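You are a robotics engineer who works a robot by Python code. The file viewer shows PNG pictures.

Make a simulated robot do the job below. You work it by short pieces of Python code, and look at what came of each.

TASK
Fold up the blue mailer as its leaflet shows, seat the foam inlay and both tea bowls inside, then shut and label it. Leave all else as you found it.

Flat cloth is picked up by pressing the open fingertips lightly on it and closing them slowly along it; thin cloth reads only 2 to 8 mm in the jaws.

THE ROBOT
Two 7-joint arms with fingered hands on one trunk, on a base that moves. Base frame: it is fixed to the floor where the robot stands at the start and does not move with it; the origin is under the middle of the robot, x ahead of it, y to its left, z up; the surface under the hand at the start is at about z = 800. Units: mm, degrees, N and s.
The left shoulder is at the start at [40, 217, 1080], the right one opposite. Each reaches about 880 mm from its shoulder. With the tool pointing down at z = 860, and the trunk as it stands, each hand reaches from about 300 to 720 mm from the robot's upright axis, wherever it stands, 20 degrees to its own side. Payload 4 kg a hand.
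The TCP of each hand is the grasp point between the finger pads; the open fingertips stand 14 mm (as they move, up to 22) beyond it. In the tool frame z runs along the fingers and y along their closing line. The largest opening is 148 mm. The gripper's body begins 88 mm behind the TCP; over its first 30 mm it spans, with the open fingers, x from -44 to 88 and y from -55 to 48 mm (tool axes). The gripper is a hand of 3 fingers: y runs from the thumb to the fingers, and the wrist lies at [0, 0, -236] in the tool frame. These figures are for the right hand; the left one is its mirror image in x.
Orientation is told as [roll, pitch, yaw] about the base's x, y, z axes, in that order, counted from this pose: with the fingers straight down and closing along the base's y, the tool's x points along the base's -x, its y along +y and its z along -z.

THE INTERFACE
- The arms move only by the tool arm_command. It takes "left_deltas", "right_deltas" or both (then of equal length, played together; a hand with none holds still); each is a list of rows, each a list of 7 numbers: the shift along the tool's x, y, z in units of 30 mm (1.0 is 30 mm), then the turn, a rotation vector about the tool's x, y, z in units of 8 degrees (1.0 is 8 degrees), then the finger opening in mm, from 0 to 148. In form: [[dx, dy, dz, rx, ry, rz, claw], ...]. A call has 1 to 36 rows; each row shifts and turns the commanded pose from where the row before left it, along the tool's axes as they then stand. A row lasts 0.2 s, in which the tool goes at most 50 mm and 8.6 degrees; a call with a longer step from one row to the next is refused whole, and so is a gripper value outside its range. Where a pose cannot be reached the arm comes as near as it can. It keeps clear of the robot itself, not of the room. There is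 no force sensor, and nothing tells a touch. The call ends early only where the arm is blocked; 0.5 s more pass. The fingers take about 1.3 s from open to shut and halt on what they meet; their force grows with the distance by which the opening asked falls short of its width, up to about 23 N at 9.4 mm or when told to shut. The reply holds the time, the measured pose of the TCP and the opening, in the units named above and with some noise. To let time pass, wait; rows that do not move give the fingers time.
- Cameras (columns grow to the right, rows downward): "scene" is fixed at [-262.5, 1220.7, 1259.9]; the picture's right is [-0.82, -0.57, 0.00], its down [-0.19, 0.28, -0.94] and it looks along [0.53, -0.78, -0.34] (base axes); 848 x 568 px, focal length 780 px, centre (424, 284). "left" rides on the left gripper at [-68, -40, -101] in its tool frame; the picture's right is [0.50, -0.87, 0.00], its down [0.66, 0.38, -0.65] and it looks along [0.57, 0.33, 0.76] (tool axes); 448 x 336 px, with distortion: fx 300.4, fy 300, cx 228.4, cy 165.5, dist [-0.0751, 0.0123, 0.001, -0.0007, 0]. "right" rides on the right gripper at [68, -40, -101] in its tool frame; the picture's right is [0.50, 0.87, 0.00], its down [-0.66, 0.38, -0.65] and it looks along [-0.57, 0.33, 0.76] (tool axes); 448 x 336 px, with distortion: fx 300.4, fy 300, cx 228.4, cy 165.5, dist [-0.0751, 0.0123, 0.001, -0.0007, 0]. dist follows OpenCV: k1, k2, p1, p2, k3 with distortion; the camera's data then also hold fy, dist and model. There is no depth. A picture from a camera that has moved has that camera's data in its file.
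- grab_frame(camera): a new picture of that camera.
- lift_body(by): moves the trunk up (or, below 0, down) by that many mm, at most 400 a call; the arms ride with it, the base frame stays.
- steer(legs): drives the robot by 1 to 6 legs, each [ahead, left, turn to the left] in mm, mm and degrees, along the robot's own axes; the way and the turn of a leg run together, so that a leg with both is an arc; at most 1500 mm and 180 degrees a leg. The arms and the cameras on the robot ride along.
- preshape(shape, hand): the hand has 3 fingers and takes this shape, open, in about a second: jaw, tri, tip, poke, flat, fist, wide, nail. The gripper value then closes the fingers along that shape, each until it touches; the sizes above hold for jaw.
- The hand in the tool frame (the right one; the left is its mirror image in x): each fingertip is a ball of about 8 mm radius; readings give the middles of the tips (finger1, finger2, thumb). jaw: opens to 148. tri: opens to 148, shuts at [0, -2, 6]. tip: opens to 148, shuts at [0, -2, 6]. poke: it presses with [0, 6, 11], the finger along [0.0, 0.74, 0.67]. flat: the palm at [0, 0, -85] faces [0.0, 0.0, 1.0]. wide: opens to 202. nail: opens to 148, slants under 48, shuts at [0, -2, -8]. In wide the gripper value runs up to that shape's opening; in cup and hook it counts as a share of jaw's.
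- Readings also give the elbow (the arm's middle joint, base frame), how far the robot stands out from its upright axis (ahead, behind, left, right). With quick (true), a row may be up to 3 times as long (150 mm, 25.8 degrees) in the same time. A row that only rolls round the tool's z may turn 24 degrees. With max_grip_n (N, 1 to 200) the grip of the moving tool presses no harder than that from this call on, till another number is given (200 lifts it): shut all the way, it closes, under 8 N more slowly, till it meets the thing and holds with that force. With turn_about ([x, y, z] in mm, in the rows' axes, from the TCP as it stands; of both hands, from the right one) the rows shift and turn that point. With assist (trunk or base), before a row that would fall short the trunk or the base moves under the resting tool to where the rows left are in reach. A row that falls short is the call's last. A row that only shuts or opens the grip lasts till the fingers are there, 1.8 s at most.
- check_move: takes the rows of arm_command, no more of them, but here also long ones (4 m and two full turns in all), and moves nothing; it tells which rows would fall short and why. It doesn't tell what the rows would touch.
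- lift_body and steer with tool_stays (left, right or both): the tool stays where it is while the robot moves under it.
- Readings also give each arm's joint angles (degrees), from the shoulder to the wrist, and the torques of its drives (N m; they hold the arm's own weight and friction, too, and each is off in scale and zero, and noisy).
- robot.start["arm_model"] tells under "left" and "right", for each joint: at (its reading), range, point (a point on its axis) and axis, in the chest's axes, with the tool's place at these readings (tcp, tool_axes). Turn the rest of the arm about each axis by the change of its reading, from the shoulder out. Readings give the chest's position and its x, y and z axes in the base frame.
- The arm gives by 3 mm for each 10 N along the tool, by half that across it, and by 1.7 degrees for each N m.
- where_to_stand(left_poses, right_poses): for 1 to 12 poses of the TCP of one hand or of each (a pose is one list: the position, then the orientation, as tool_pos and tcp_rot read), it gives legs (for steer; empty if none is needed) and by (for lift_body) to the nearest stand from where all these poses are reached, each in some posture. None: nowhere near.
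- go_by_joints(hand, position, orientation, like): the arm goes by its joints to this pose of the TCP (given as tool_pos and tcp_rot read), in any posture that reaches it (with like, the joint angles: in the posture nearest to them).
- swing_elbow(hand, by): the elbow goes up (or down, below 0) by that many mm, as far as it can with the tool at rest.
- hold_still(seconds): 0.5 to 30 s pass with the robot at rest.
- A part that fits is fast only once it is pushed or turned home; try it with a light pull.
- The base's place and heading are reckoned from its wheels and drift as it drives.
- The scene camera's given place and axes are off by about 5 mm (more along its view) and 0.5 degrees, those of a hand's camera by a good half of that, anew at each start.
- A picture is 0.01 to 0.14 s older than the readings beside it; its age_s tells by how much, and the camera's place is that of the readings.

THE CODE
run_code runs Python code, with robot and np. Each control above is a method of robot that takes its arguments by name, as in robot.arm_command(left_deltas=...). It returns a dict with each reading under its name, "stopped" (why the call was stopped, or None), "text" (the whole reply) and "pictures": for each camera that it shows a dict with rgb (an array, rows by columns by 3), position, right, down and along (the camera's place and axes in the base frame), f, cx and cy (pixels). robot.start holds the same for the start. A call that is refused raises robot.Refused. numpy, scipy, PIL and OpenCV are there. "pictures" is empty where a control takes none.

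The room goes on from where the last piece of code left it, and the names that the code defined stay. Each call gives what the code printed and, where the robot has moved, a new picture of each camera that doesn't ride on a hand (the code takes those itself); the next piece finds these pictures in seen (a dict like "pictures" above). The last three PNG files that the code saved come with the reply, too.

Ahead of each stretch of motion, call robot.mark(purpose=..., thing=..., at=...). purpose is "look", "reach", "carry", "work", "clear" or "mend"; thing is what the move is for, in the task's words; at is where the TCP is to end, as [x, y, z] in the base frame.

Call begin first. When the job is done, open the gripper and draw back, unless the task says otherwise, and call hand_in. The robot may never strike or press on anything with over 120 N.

Request:
begin()

```text
The code runs in /workdir/runs/start0.
t: 0.0
left_tool_pos: [374.3, 254.5, 968.9]
left_tcp_rot: [0.0, 0.2, 0.1]
left_width: 148.0
left_shape: jaw
left_fingertips: [[-71.2, 40.8, 5.1], [71.1, 41.9, 5.9], [0.2, -82.9, 6.0]]
left_joint angles: [100.8, 55.7, -76.7, 125.9, -119.5, 131.0, -64.5]
left_joint torques: [13.46, -0.78, 6.75, -1.0, 0.15, -0.16, -0.09]
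left_elbow: [265.5, 501.8, 1129.5]
right_tool_pos: [535.7, -67.6, 936.6]
right_tcp_rot: [-0.1, -0.1, 0.0]
right_width: 148.2
right_shape: jaw
right_fingertips: [[70.9, 41.0, 6.0], [-71.3, 41.0, 5.0], [-0.1, -82.5, 5.6]]
right_joint angles: [100.8, 19.1, -89.8, 84.1, -119.1, 116.1, 116.7]
right_joint torques: [20.09, -1.0, 7.68, -0.31, 0.17, 0.3, -0.32]
right_elbow: [386.0, -310.1, 1148.1]
trunk travel left (down, up): [-250.0, 256.0]
robot x, y, heading: [-1.8, -1.5, 0.1]
stands out: [618.0, 276.0, 572.0, 370.0]
chest position: [4.9, 0.8, 1078.0]
chest axes: [[1.0, 0.0, -0.0045], [0.0, 1.0, -0.001], [0.0045, 0.001, 1.0]]
at 0 s; pictures: scene
```

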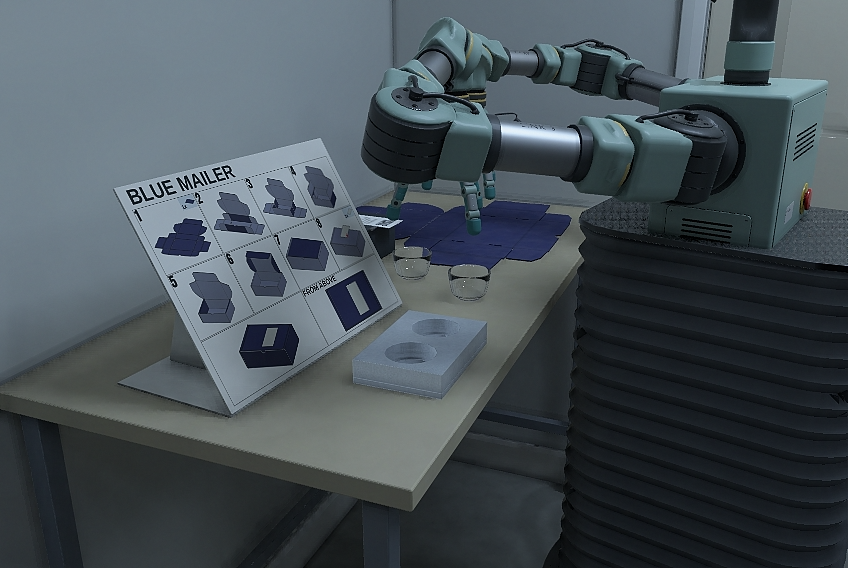

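```python
from PIL import Image
import json
print({k:(v if k not in('pictures',) else list(v.keys())) for k,v in robot.start.items() if k!='text'})
def sv(p,name,scale=1,crop=None):
    im=Image.fromarray(np.asarray(p['rgb'] if isinstance(p,dict) else p).astype(np.uint8))
    if crop: im=im.crop(crop)
    if scale!=1: im=im.resize((int(im.width*scale),int(im.height*scale)),Image.LANCZOS)
    im.save(name)
r=robot.grab_frame(camera='left'); print(r.keys()); L0=r['pictures']['left']
R0=robot.grab_frame(camera='right')['pictures']['right']
S0=robot.grab_frame(camera='scene')['pictures']['scene']
print({k:v for k,v in L0.items() if k!='rgb'})
sv(L0,'l.png',2);sv(R0,'r.png',2);sv(S0,'s.png',4,(100,130,420,420))
```

```text
{'stopped': None, 't': 0.0, 'left_tool_pos': [374.3, 254.5, 968.9], 'left_tcp_rot': [0.0, 0.2, 0.1], 'left_width': 148.0, 'left_shape': 'jaw', 'left_fingertips': [[-71.2, 40.8, 5.1], [71.1, 41.9, 5.9], [0.2, -82.9, 6.0]], 'left_joint angles': [100.8, 55.7, -76.7, 125.9, -119.5, 131.0, -64.5], 'left_joint torques': [13.46, -0.78, 6.75, -1.0, 0.15, -0.16, -0.09], 'left_elbow': [265.5, 501.8, 1129.5], 'right_tool_pos': [535.7, -67.6, 936.6], 'right_tcp_rot': [-0.1, -0.1, 0.0], 'right_width': 148.2, 'right_shape': 'jaw', 'right_fingertips': [[70.9, 41.0, 6.0], [-71.3, 41.0, 5.0], [-0.1, -82.5, 5.6]], 'right_joint angles': [100.8, 19.1, -89.8, 84.1, -119.1, 116.1, 116.7], 'right_joint torques': [20.09, -1.0, 7.68, -0.31, 0.17, 0.3, -0.32], 'right_elbow': [386.0, -310.1, 1148.1], 'trunk travel left (down, up)': [-250.0, 256.0], 'robot x, y, heading': [-1.8, -1.5, 0.1], 'stands out': [618.0, 276.0, 572.0, 370.0], 'chest position': [4.9, 0.8, 1078.0], 'chest axes': [[1.0, 0.0, -0.0045], [0.0, 1.0, -0.001], [0.0045, 0.001, 1.0]], 'pictures': ['scene', 'right', 'left'],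 'arm_model': {'left': {'at': [100.8, 55.73, -76.69, 125.95, -119.45, 131.04, -64.48], 'range': [[-66.0, 170.0], [-23.0, 147.0], [-147.0, 147.0], [2.0, 144.0], [-164.0, 164.0], [-164.0, 164.0], [-172.0, 172.0]], 'point': [[35.1, 145.3, 1.1], [35.1, 215.5, 1.2], [95.7, 306.0, 13.1], [259.4, 500.7, 52.4], [310.7, 428.6, 83.4], [363.4, 253.1, 129.4], [363.8, 253.2, 74.4]], 'axis': [[0.0, -1.0, -0.001], [-0.1919, -0.001, 0.9814], [-0.5527, -0.8262, -0.1089], [0.3735, -0.1287, -0.9187], [-0.2787, 0.929, -0.2435], [0.3688, 0.7811, 0.5039], [-0.008, -0.001, 1.0]], 'slides': [False, False, False, False, False, False, False], 'tcp': [365.2, 253.4, -106.3], 'tool_axes': [[-1.0, -0.0004, -0.008], [-0.0004, 1.0, 0.001], [0.008, 0.001, -1.0]]}, 'right': {'at': [100.83, 19.07, -89.84, 84.14, -119.13, 116.15, 116.71], 'range': [[-66.0, 170.0], [-23.0, 147.0], [-147.0, 147.0], [2.0, 144.0], [-164.0, 164.0], [-164.0, 164.0], [-172.0, 172.0]], 'point': [[35.1, -147.5, 0.8], [35.1, -217.7, 0.8], [136.7, -253.5, 20.7], [383.5, -308.6, 69.1], [446.9, -240.7, 81.8], [525.0, -69.4, 97.8], [525.4, -69.4, 42.8]], 'axis': [[0.0, -1.0, -0.001], [0.1924, 0.001, -0.9813], [0.9275, -0.3269, 0.1815], [-0.1933, -0.0036, 0.9811], [0.4131, 0.9067, 0.0847], [-0.385, 0.774, -0.5027], [0.0085, 0.001, -1.0]], 'slides': [False, False, False, False, False, False, False], 'tcp': [527.0, -69.2, -137.9], 'tool_axes': [[-1.0, 0.0, -0.0085], [0.0, 1.0, 0.001], [0.0085, 0.001, -1.0]]}}}
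dict_keys(['stopped', 'text', 'taken', 'pictures'])
{'position': array([ 443.6,  216.1, 1071.5]), 'right': array([-0.4985, -0.8669,  0.001 ]), 'down': array([-0.6553,  0.3775,  0.6543]), 'along': array([-0.5676,  0.3254, -0.7562]), 'f': 300.4, 'cx': 228.4, 'cy': 165.5, 'fy': 300.0, 'dist': array([-0.0751,  0.0123,  0.001 , -0.0007,  0.    ]), 'model': 'radial', 'age_s': 0.018}
at 0 s; pictures: l.png, r.png, s.png
```

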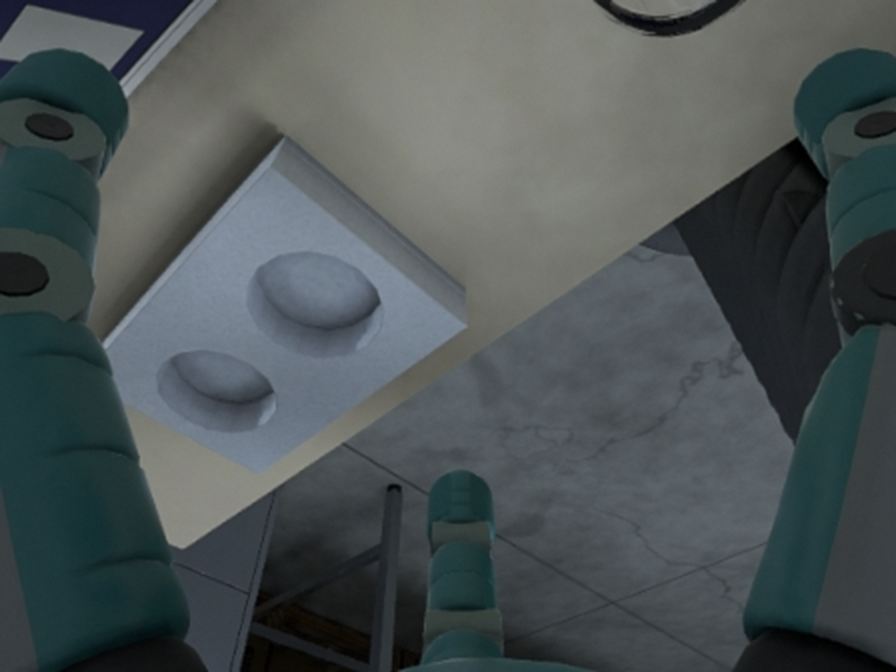

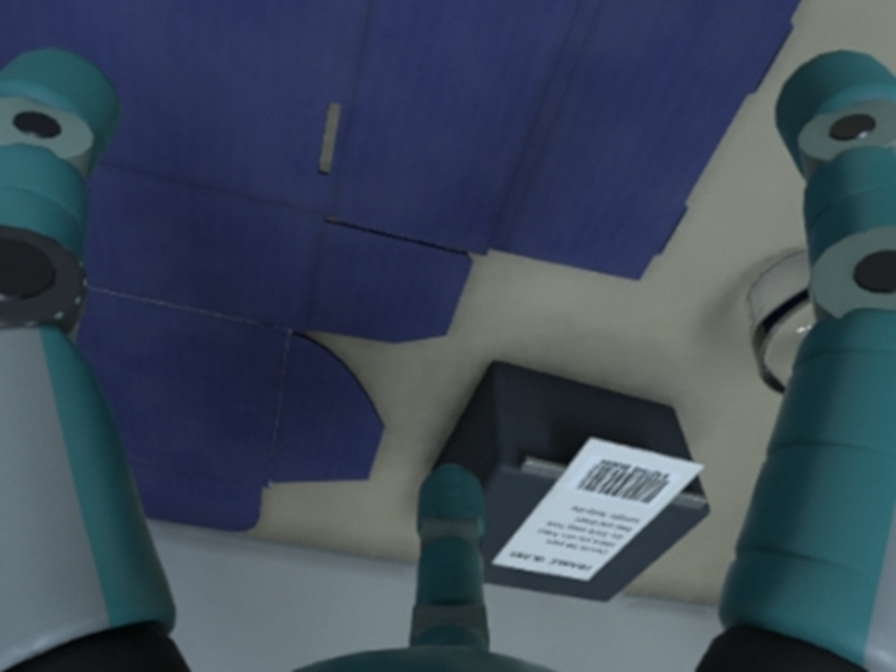

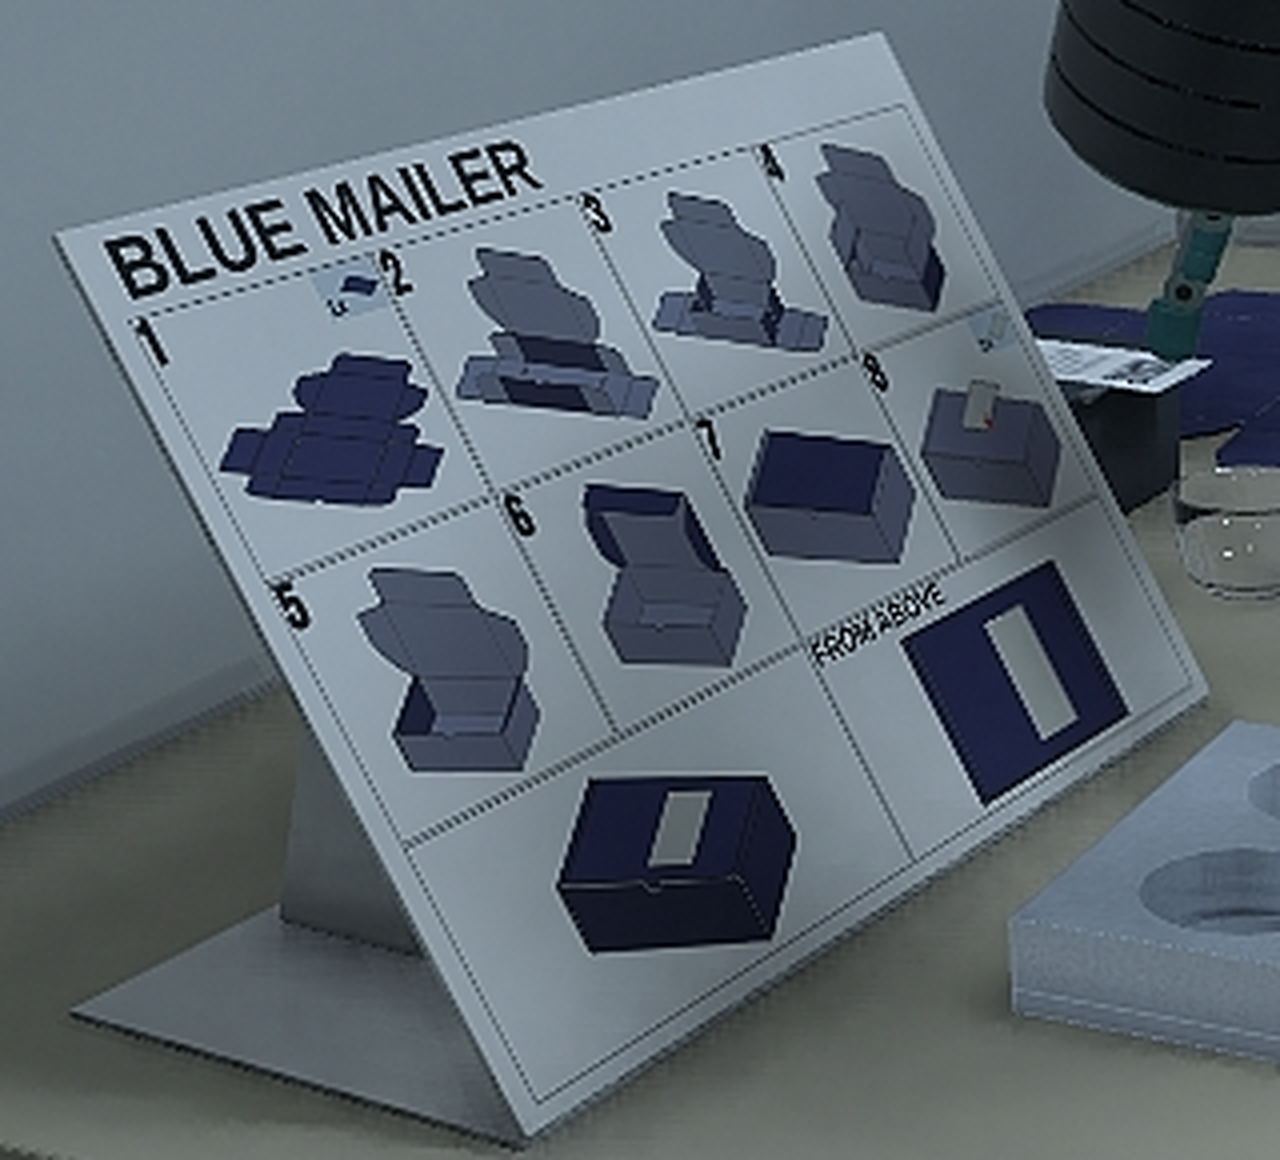

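```python
import cv2
def avg(cam,n=6):
    ps=[robot.grab_frame(camera=cam)['pictures'][cam] for _ in range(n)]
    p=dict(ps[-1]); p['rgb']=np.mean([np.asarray(q['rgb']).astype(float) for q in ps],0).round().astype(np.uint8); return p
S0=avg('scene',10); L0=avg('left'); R0=avg('right')
def proj(p,P):
    P=np.asarray(P,float); d=P-p['position']
    x=d@p['right']/(d@p['along']); y=d@p['down']/(d@p['along'])
    if 'dist' in p and p['dist'] is not None:
        k1,k2,p1,p2,k3=p['dist']; r2=x*x+y*y; s=1+k1*r2+k2*r2*r2+k3*r2**3
        x,y=x*s+2*p1*x*y+p2*(r2+2*x*x), y*s+p1*(r2+2*y*y)+2*p2*x*y
    u=np.stack([p['cx']+p['f']*x,p['cy']+p.get('fy',p['f'])*y],-1)
    return np.where(((d@p['along'])>1)[...,None],u,-1e4)
def ray(p,u,v):
    x=(u-p['cx'])/p['f']; y=(v-p['cy'])/p.get('fy',p['f'])
    if 'dist' in p and p['dist'] is not None:
        x,y=cv2.undistortPoints(np.array([[[x,y]]],float),np.eye(3),np.array(p['dist'],float))[0,0]
    d=p['along']+x*p['right']+y*p['down']; return d/np.linalg.norm(d)
def bp(p,u,v,z=800):
    d=ray(p,u,v); return p['position']+d*(z-p['position'][2])/d[2]
def tri(*obs):
    A=np.zeros((3,3));b=np.zeros(3)
    for p,u,v in obs:
        d=ray(p,u,v); M=np.eye(3)-np.outer(d,d); A+=M; b+=M@p['position']
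    X=np.linalg.solve(A,b)
    return X,[float(np.linalg.norm(np.cross(X-p['position'],ray(p,u,v)))) for p,u,v in obs]
def ortho(p,x0,x1,y0,y1,z=800,s=2,grid=50,gain=1.0):
    # picture: up=+x, left=+y
    xs=x1-np.arange(int((x1-x0)*s))/s; ys=y1-np.arange(int((y1-y0)*s))/s
    X,Y=np.meshgrid(xs,ys,indexing='ij'); U=proj(p,np.stack([X,Y,np.full_like(X,z)],-1)).astype(np.float32)
    im=cv2.remap(np.asarray(p['rgb']).astype(np.uint8),U[...,0],U[...,1],cv2.INTER_CUBIC)
    im=np.clip(im*gain,0,255).astype(np.uint8)
    if grid:
        for x in range(int(np.ceil(x0/grid)*grid),int(x1),grid):
            r=int((x1-x)*s); cv2.line(im,(0,r),(12,r),(255,255,0),1); cv2.putText(im,str(x),(14,r+4),0,0.4,(255,255,0),1)
            for y in range(int(np.ceil(y0/grid)*grid),int(y1),grid):
                cv2.circle(im,(int((y1-y)*s),r),1,(255,255,0),-1)
        for y in range(int(np.ceil(y0/grid)*grid),int(y1),grid):
            c=int((y1-y)*s); cv2.line(im,(c,0),(c,12),(255,255,0),1); cv2.putText(im,str(y),(c-12,24),0,0.4,(255,255,0),1)
    return im
src=np.float32([[113.5,188],[320.5,137.5],[402.5,303],[231.5,415]])
W,H=1400,1100
M=cv2.getPerspectiveTransform(src,np.float32([[0,0],[W,0],[W,H],[0,H]]))
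im=cv2.warpPerspective(np.asarray(S0['rgb']),M,(W,H),flags=cv2.INTER_LANCZOS4)
sv(np.clip(im*1.5,0,255),'leaf.png')
sv(ortho(S0,200,900,-650,750,s=1,gain=1.4),'o1.png')
sv(ortho(R0,200,900,-500,300,s=1.5,gain=1.4),'o2.png')
```

```text
at 0 s; pictures: leaf.png, o1.png, o2.png
```

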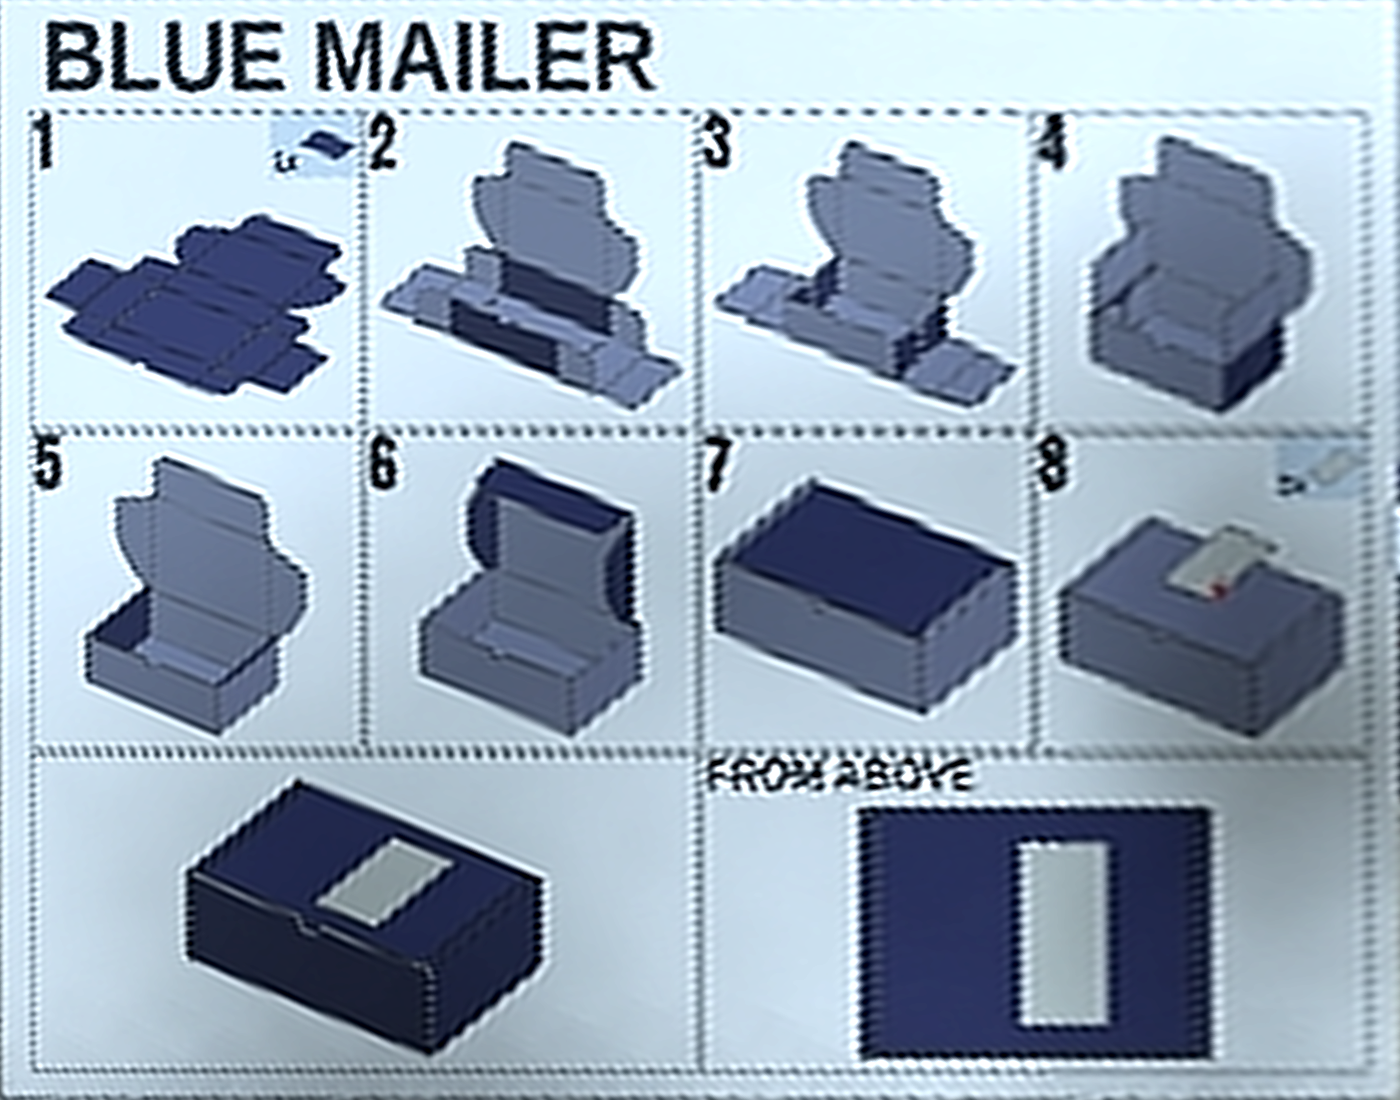

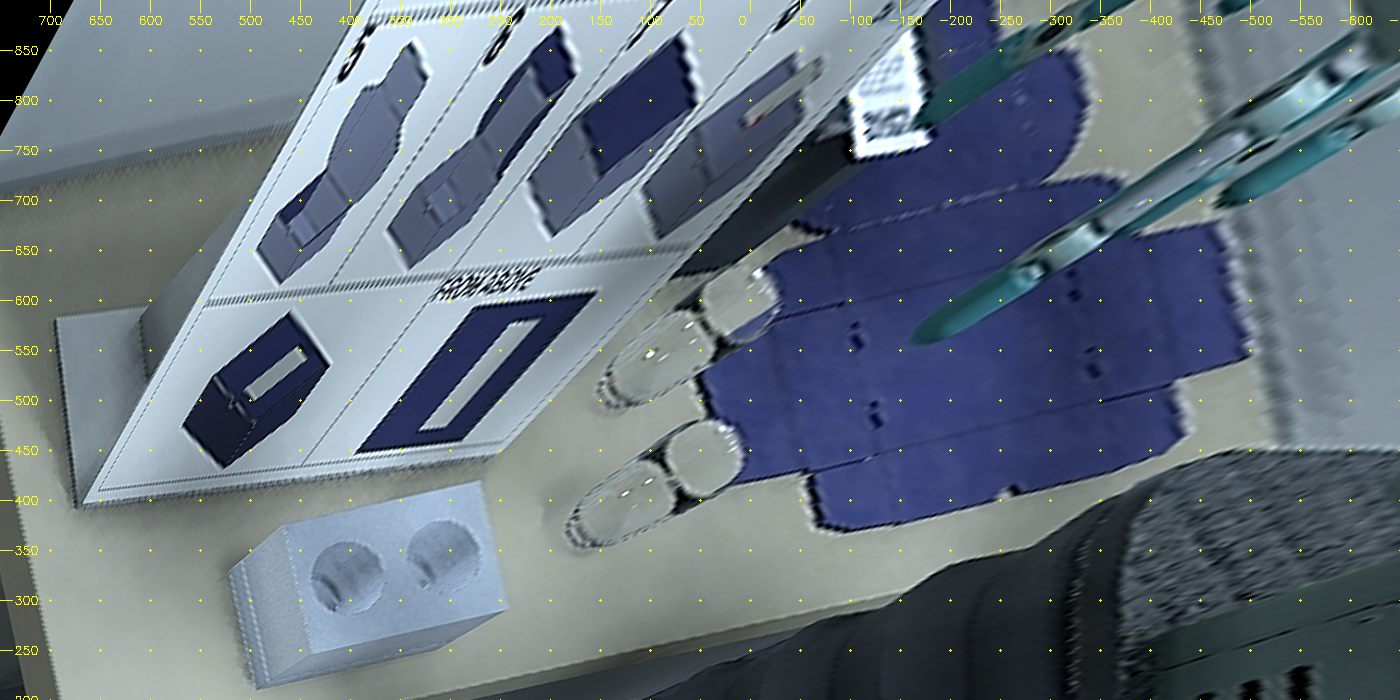

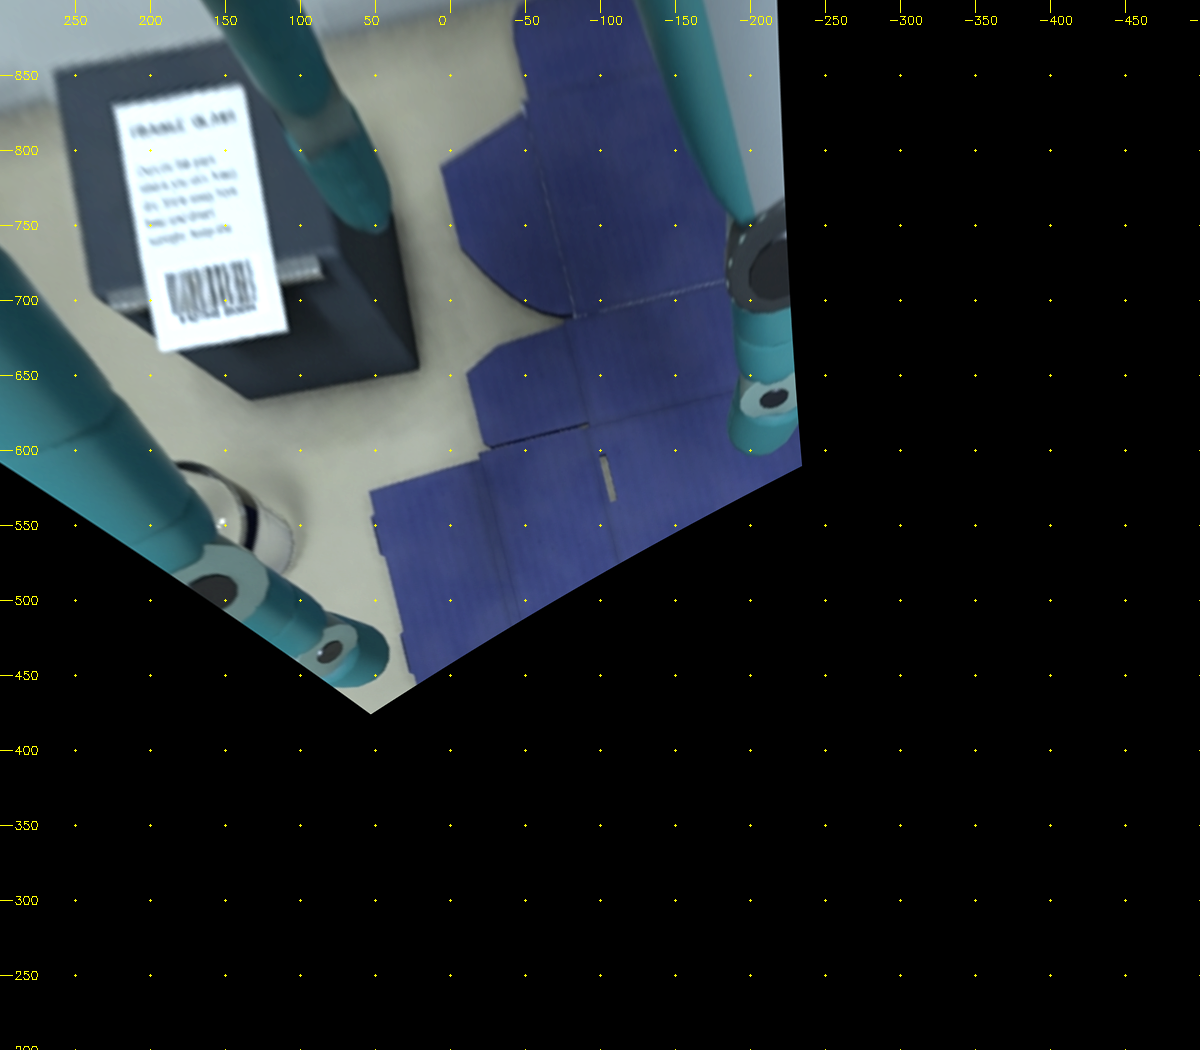

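```python
sv(np.clip(S0['rgb']*1.8,0,255),'a.png',6,(345,185,590,310))
sv(np.clip(R0['rgb']*1.6,0,255),'b.png',3.2)
im=cv2.warpPerspective(np.asarray(S0['rgb']),M,(W,H),flags=cv2.INTER_CUBIC)
sv(cv2.GaussianBlur(np.clip(im*1.3,0,255).astype(np.uint8),(0,0),2)[100:760],'leaf.png',1.2)
```

```text
at 0 s; pictures: a.png, b.png, leaf.png
```

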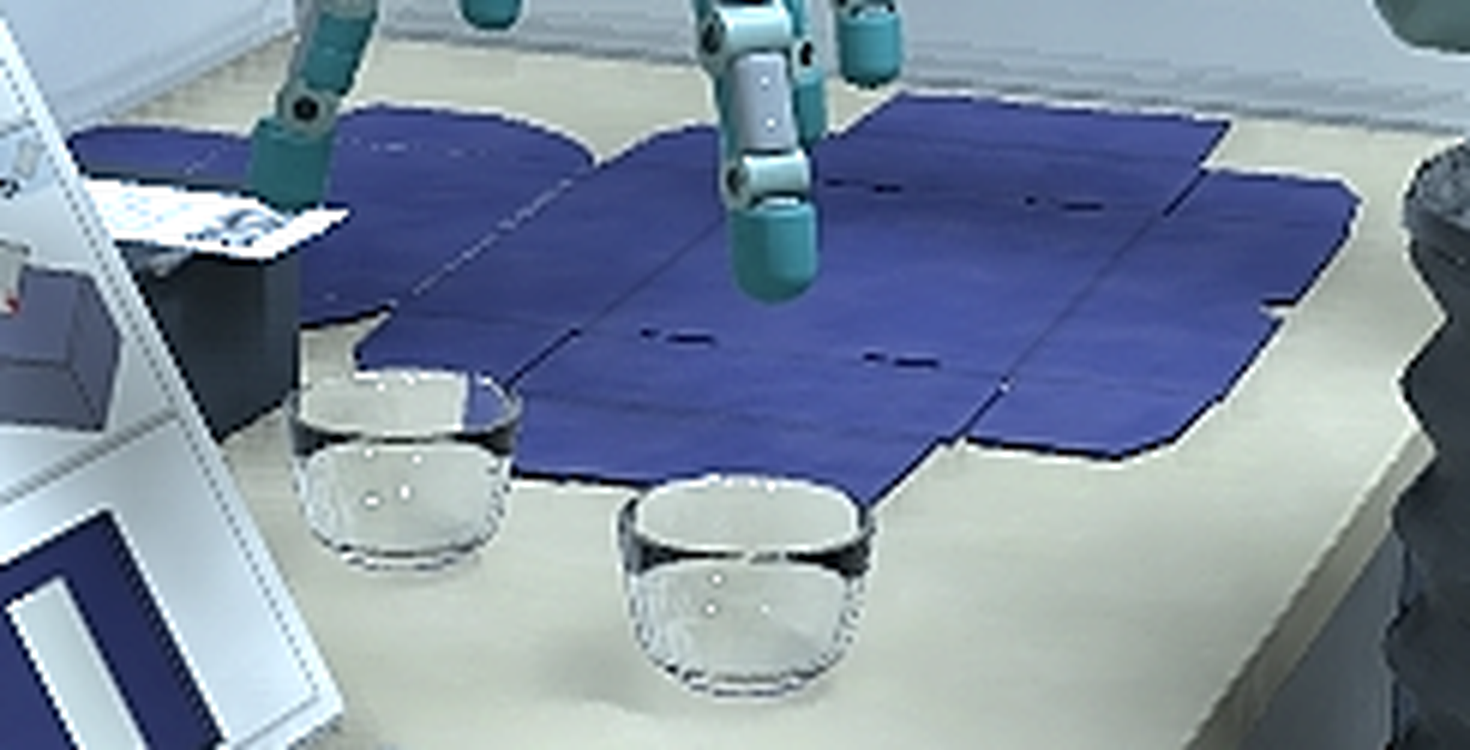

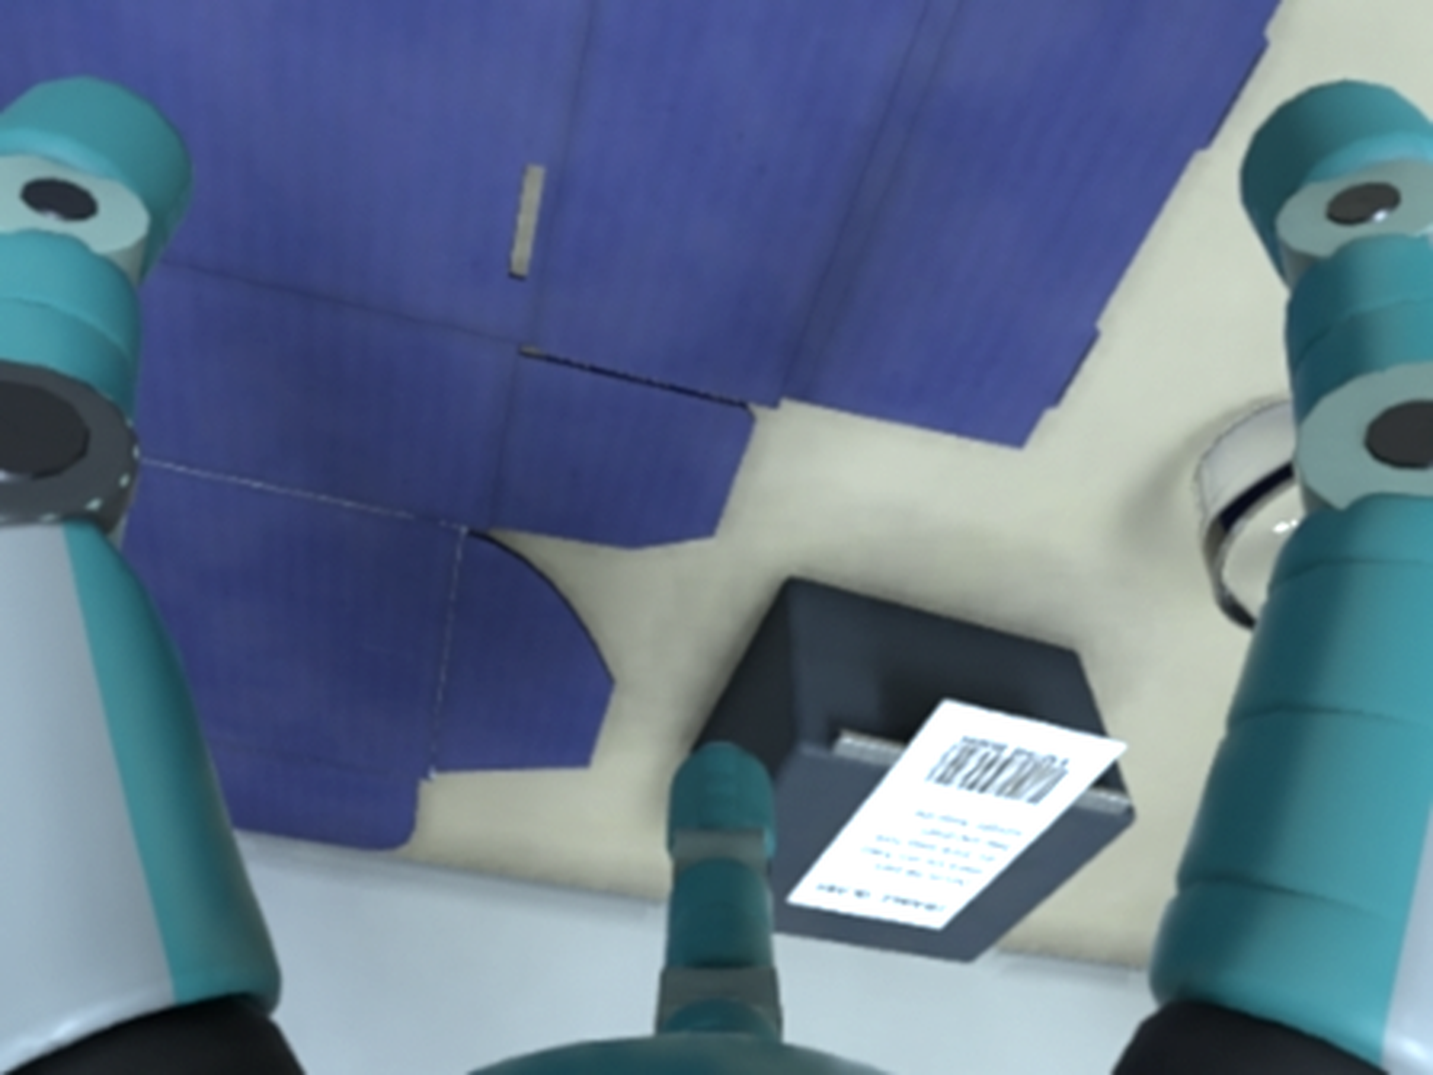

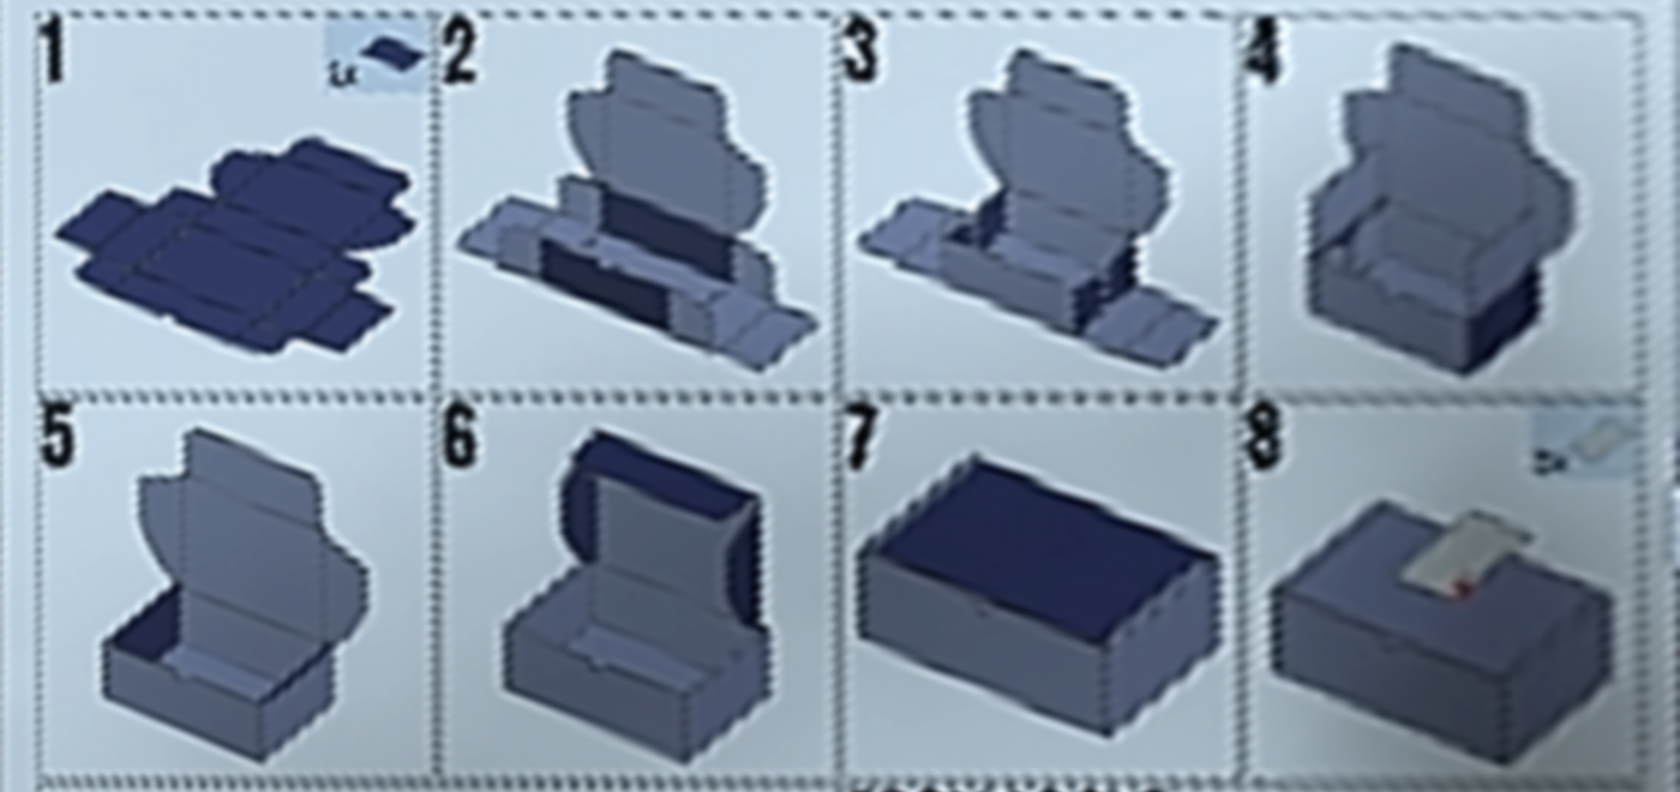

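```python
from scipy.spatial.transform import Rotation as Rot
from scipy.optimize import least_squares
A=lambda u,v:(S0,345+u/6,185+v/6)
B=lambda u,v:(R0,u/3.2,v/3.2)
for n,a,b in [('lidcrease L',A(390,305),B(467,528)),('backcorner',A(578,332),B(522,349)),('slot far',A(642,333),B(518,277)),('slot near',A(715,340),B(533,167)),('label FR',A(348,212),B(945,700)),('label FL',A(268,258),B(1128,745)),('ear',A(356,352),B(716,535))]:
    X,e=tri(a,b); print(n,X.round(1),np.round(e,1), bp(*b,802).round(1))
A2=lambda u,v:(L0,u/2,v/2)
sv(np.clip(S0['rgb']*1.6,0,255),'a.png',6,(335,230,520,410))
sv(np.clip(L0['rgb']*1.4,0,255),'b.png',3)
sv(np.clip(S0['rgb']*1.8,0,255),'c.png',3,(480,0,848,400))
print(robot.grab_frame(camera='left')['text'])
```

```text
lidcrease L [676.2 -84.6 802.8] [7.6 7.6] [686.9 -82.  802. ]
backcorner [605.6 -94.9 801.9] [9.3 9.3] [615.8 -91.5 802. ]
slot far [ 585.8 -104.3  802. ] [9.5 9.5] [ 595.8 -100.8  802. ]
slot near [ 559.2 -111.9  800.4] [7.8 7.8] [ 566.3 -108.9  802. ]
label FR [605.5  35.6 874.1] [6.9 6.9] [678.5 107.7 802. ]
label FL [595.6  92.3 873.8] [7.4 7.4] [664.2 192.4 802. ]
ear [639.  -15.1 807. ] [5.2 5.2] [649.1 -10.2 802. ]
taken
at 0 s; pictures: a.png, b.png, c.png
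```

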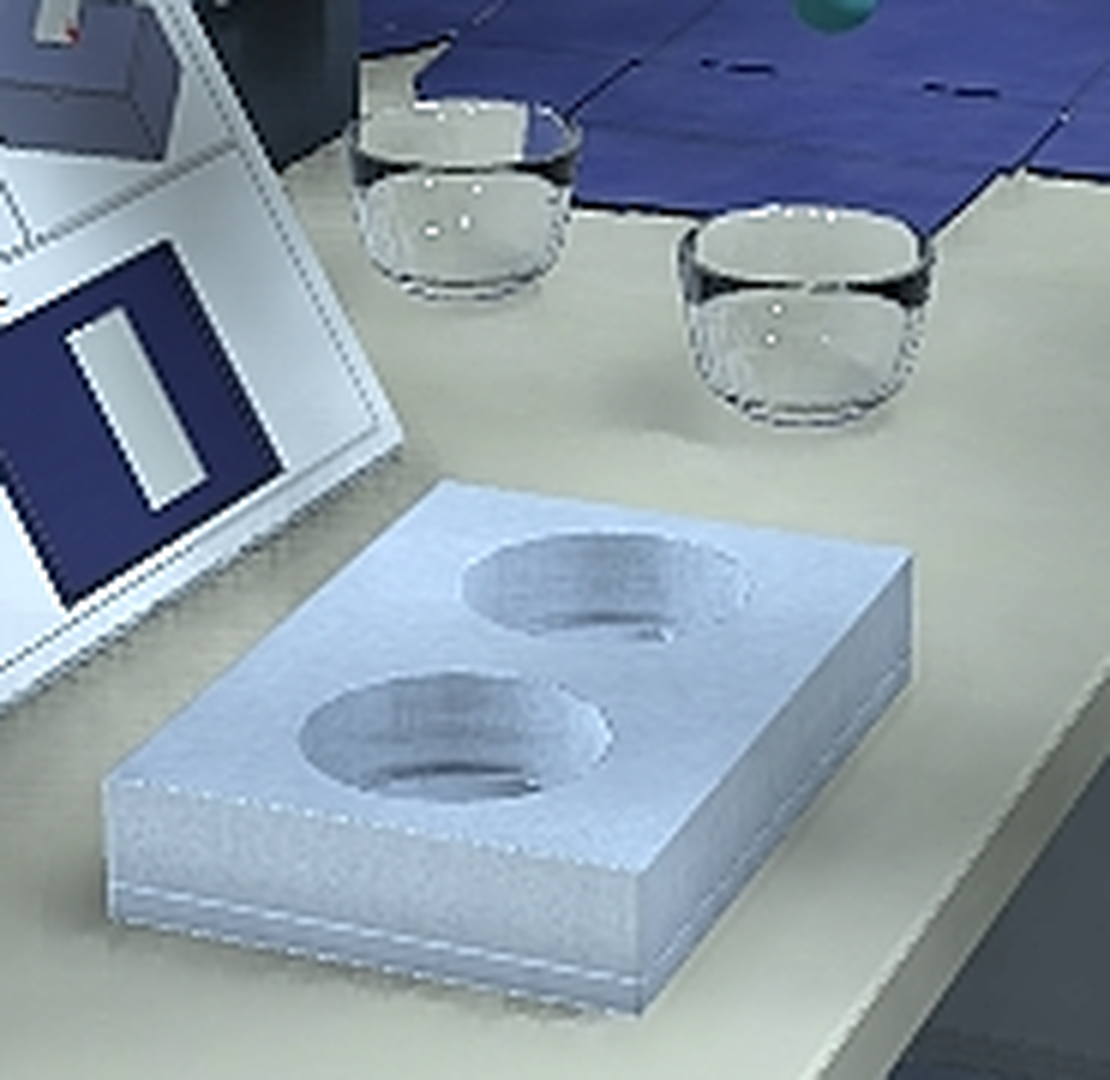

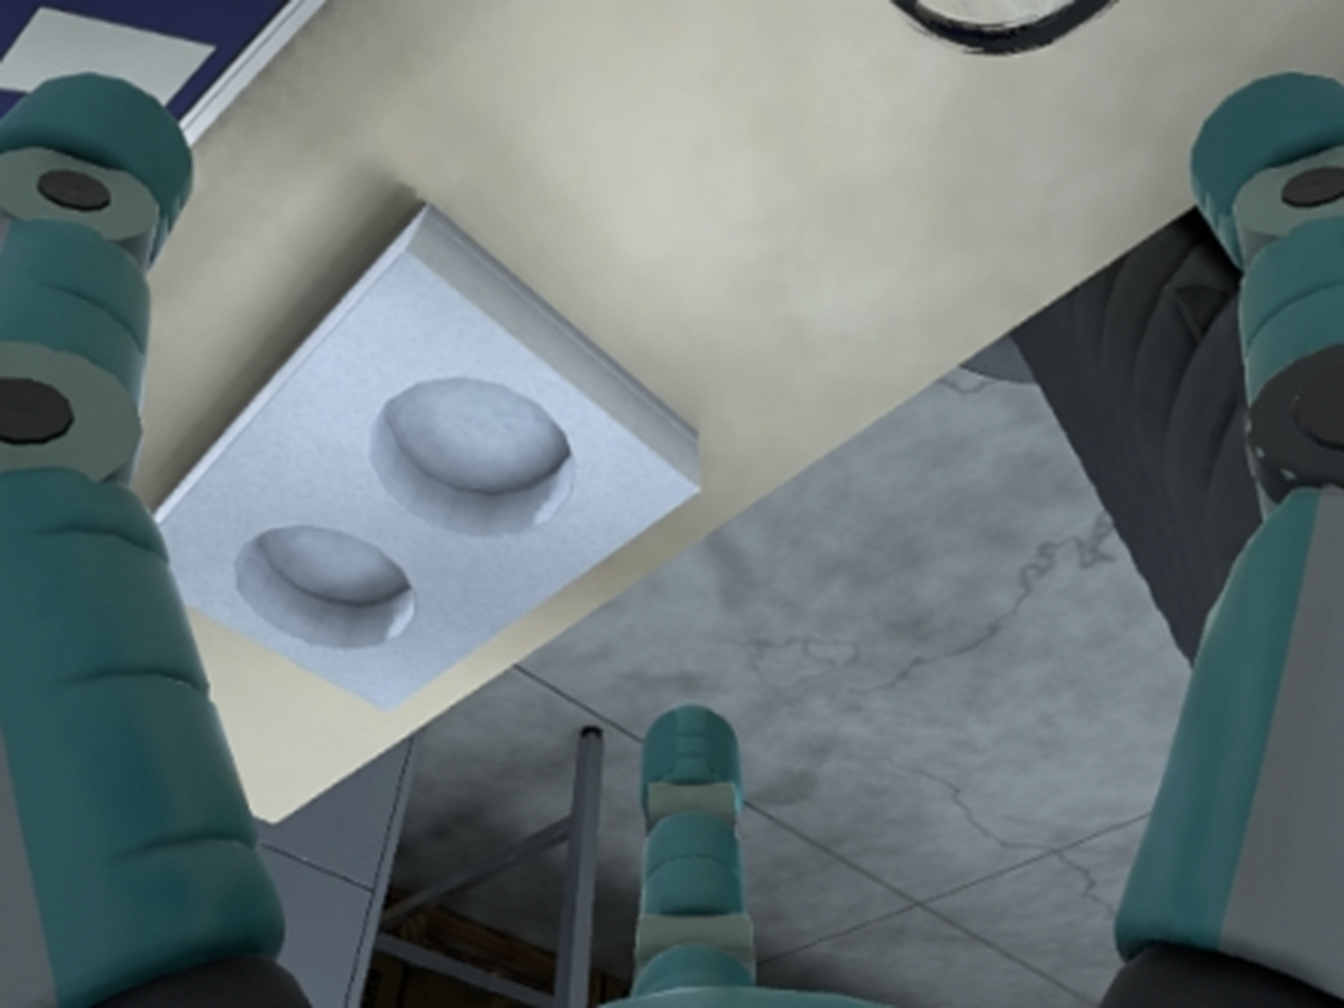

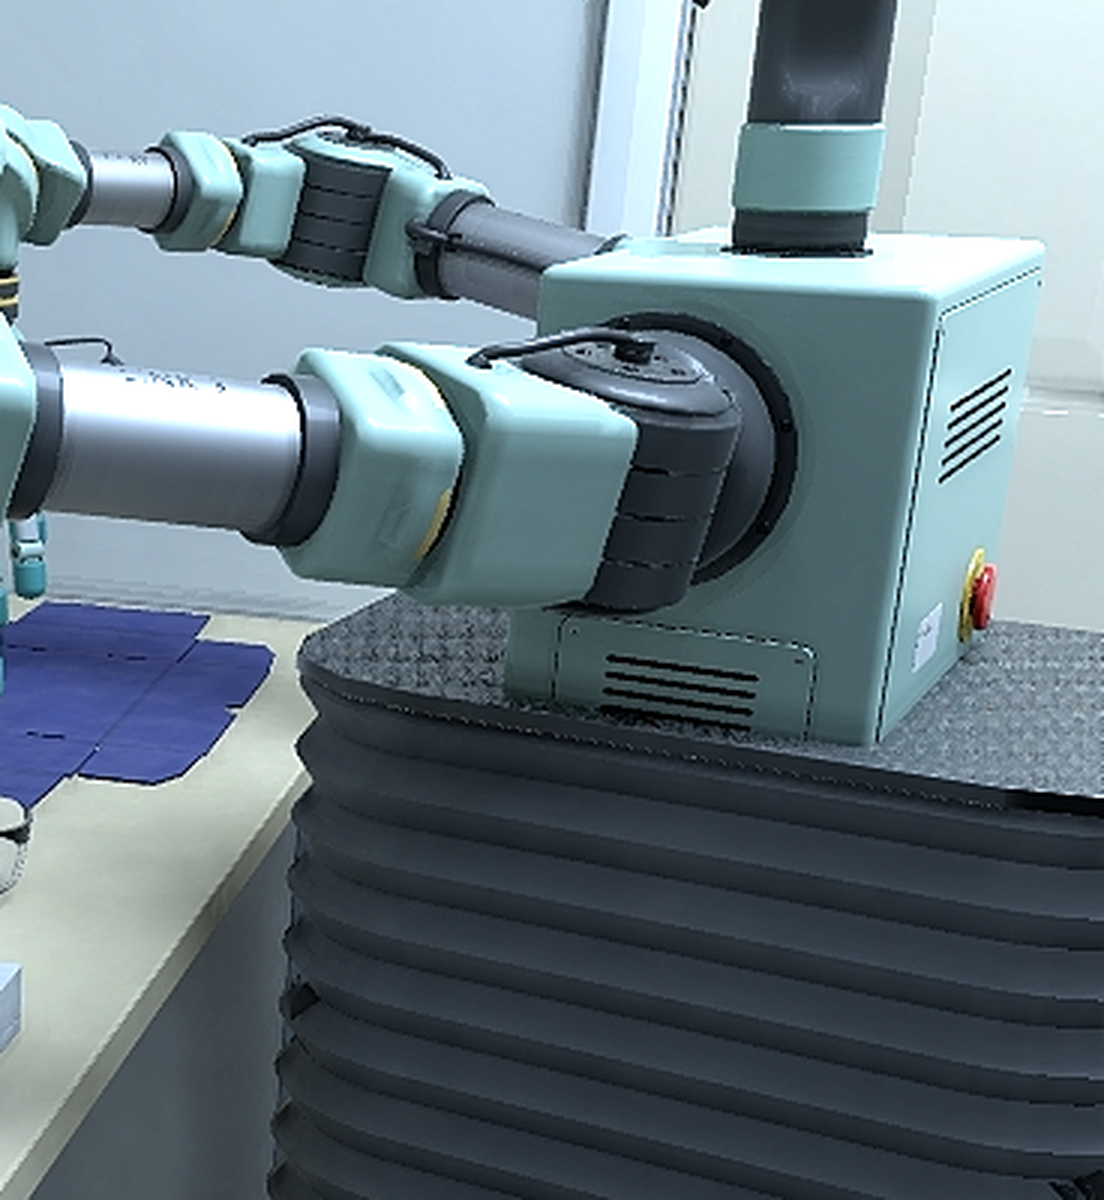

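```python
RD=np.diag([-1.,1,-1])
def Rr(rpy): return Rot.from_euler('xyz',rpy,degrees=True).as_matrix()@RD
def rpy(R): return Rot.from_matrix(R@RD).as_euler('xyz',degrees=True)
def rv(ax,deg): ax=np.array(ax,float); return Rot.from_rotvec(ax/np.linalg.norm(ax)*np.radians(deg)).as_matrix()
ST=dict(robot.start)
AM=robot.start['arm_model']
def fk(h,q,st=None):
    st=st or ST; m=AM[h]; R=np.eye(3); t=np.zeros(3); pts=[]; axs=[]
    for i in range(7):
        p=np.array(m['point'][i]); a=np.array(m['axis'][i])
        pts.append(R@p+t); axs.append(R@a)
        Ri=rv(a,q[i]-m['at'][i]); t=t+R@(p-Ri@p); R=R@Ri
    C=np.array(st['chest axes']).T; c=np.array(st['chest position'])
    return C@(R@np.array(m['tcp'])+t)+c, C@R@np.array(m['tool_axes']).T, [C@p+c for p in pts],[C@a for a in axs]
def ik(h,P,R,q0,st=None,it=40):
    q=np.array(q0,float); rg=np.array(AM[h]['range'])
    for k in range(it):
        p,Rc,pts,axs=fk(h,q,st)
        e=np.r_[P-p,200*Rot.from_matrix(R@Rc.T).as_rotvec()]
        if np.linalg.norm(e)<0.3: break
        J=np.array([np.r_[np.cross(a,p-o),200*a] for a,o in zip(axs,pts)]).T
        w=np.ones(7)
        for _ in range(3):
            Jw=J*w; dq=w*(Jw.T@np.linalg.solve(Jw@Jw.T+100*np.eye(6),e)); dq=np.degrees(dq)
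            bad=((q+dq<rg[:,0]+1)&(dq<0))|((q+dq>rg[:,1]-1)&(dq>0))
            if not (bad&(w>0.5)).any(): break
            w[bad]=0.01
        dq*=min(1,15/max(1e-6,np.abs(dq).max())); q=np.clip(q+dq,rg[:,0]+1,rg[:,1]-1)
    return q,np.linalg.norm(e),pts[3]
for h in('left','right'):
    p,R,pts,_=fk(h,ST[h+'_joint angles']); print(p.round(1),rpy(R).round(1),pts[3].round())
TH=13.0
def T(u,v,z):
    c,s=np.cos(np.radians(TH)),np.sin(np.radians(TH)); return np.array([u*c-v*s,u*s+v*c,z])
def Ti(P):
    c,s=np.cos(np.radians(TH)),np.sin(np.radians(TH)); P=np.asarray(P,float); return np.stack([P[...,0]*c+P[...,1]*s,-P[...,0]*s+P[...,1]*c,P[...,2]],-1)
def ori(yaw,tilt=0,az=0):
    # table frame: yaw of hand, fingers leaning by tilt toward azimuth az
    a=np.radians(az+TH); return rv([np.sin(a),-np.cos(a),0],tilt)@Rr([0,0,yaw+TH])
def test(h,P,R,q0=None):
    q,e,el=ik(h,P,R,q0 if q0 is not None else ST[h+'_joint angles'],it=80); print(h,Ti(P).round(),q.round(),round(e,1),'elbow uv',Ti(el).round()); return q
for t in (0,15,30): test('left',T(500,-270,816),ori(-13,t,-60))
test('right',T(350,-410,812),ori(30,20,0))
test('right',T(610,-510,812),ori(0,15,90))
test('left',T(490,-90,812),ori(-60,20,-90))
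print(robot.check_move(right_deltas=[[3,-5,-3,0,0,-5,148]]))
```

```text
[370.1 254.  969.8] [-0.  -0.3  0. ] [ 265.  501. 1129.]
[531.5 -68.6 937.8] [ 0.1 -0.2 -0. ] [ 389. -308. 1146.]
left [ 500. -270.  816.] [  86.  -19.  -87.   39. -131.  109.  -67.] 0.2 elbow uv [ 381.  -17. 1056.]
left [ 500. -270.  816.] [  80.   -6.  -80.   68. -141.   99.  -48.] 0.0 elbow uv [ 419.   57. 1020.]
left [ 500. -270.  816.] [  73.    2.  -77.   86. -151.   90.  -36.] 0.0 elbow uv [427. 108. 978.]
right [ 350. -410.  812.] [  90.   72. -100.  129. -134.   81.   85.] 0.0 elbow uv [  52. -581. 1074.]
right [ 610. -510.  812.] [  83.   29.  -73.   30. -125.  101.   46.] 49.4 elbow uv [ 279. -443. 1045.]
left [490. -90. 812.] [  77.   27.  -79.  102. -127.   92.  -91.] 0.0 elbow uv [ 441.  264. 1006.]
{'stopped': None, 'text': 'every row is in reach\nright fingertips at the last pose, as now bent (base frame): [[363.0, -233.0, 1021.0], [472.0, -141.0, 1021.0], [497.0, -281.0, 1021.0]]', 'every row is in reach': '', 'right fingertips at the last pose, as now bent (base frame)': [[363.0, -233.0, 1021.0], [472.0, -141.0, 1021.0], [497.0, -281.0, 1021.0]], 'pictures': {}}
at 0 s; pictures: scene
```

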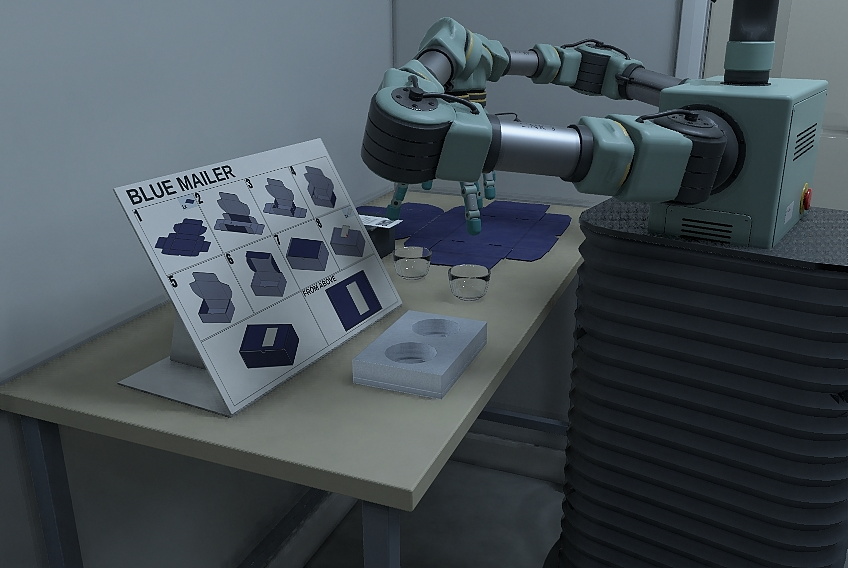

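```python
sv(np.clip(255*(S0['rgb']/255.)**0.5*1.3,0,255),'a.png',5,(330,380,600,568))
sv(np.clip(255*(S0['rgb']/255.)**0.7*1.4,0,255),'b.png',3.5,(330,0,730,300))
for n,uv in [('table FL',(413,491)),('table front',(580,256)),('table BL',(0,392)),('table BR',(394,190)),('table right',(586,207))]:
    print(n,Ti(bp(S0,*uv,800)).round())
for uv in [(270,823),(1195,210)]: print(Ti(bp(L0,uv[0]/3,uv[1]/3,800)).round(1))
for uv in [(400,857),(650,900),(1140,968)]: print(Ti(bp(R0,uv[0]/3.2,uv[1]/3.2,800)).round(1))
```

```text
table FL [274. 628. 800.]
table front [ 268. -218.  800.]
table BL [842. 621. 800.]
table BR [ 839. -619.  800.]
table right [ 329. -619.  800.]
[288.3 629.6 800. ]
[286.4  67.8 800. ]
[ 869.9 -241.7  800. ]
[ 872.8 -118.9  800. ]
[873.5 165.3 800. ]
at 0 s; pictures: a.png, b.png
```

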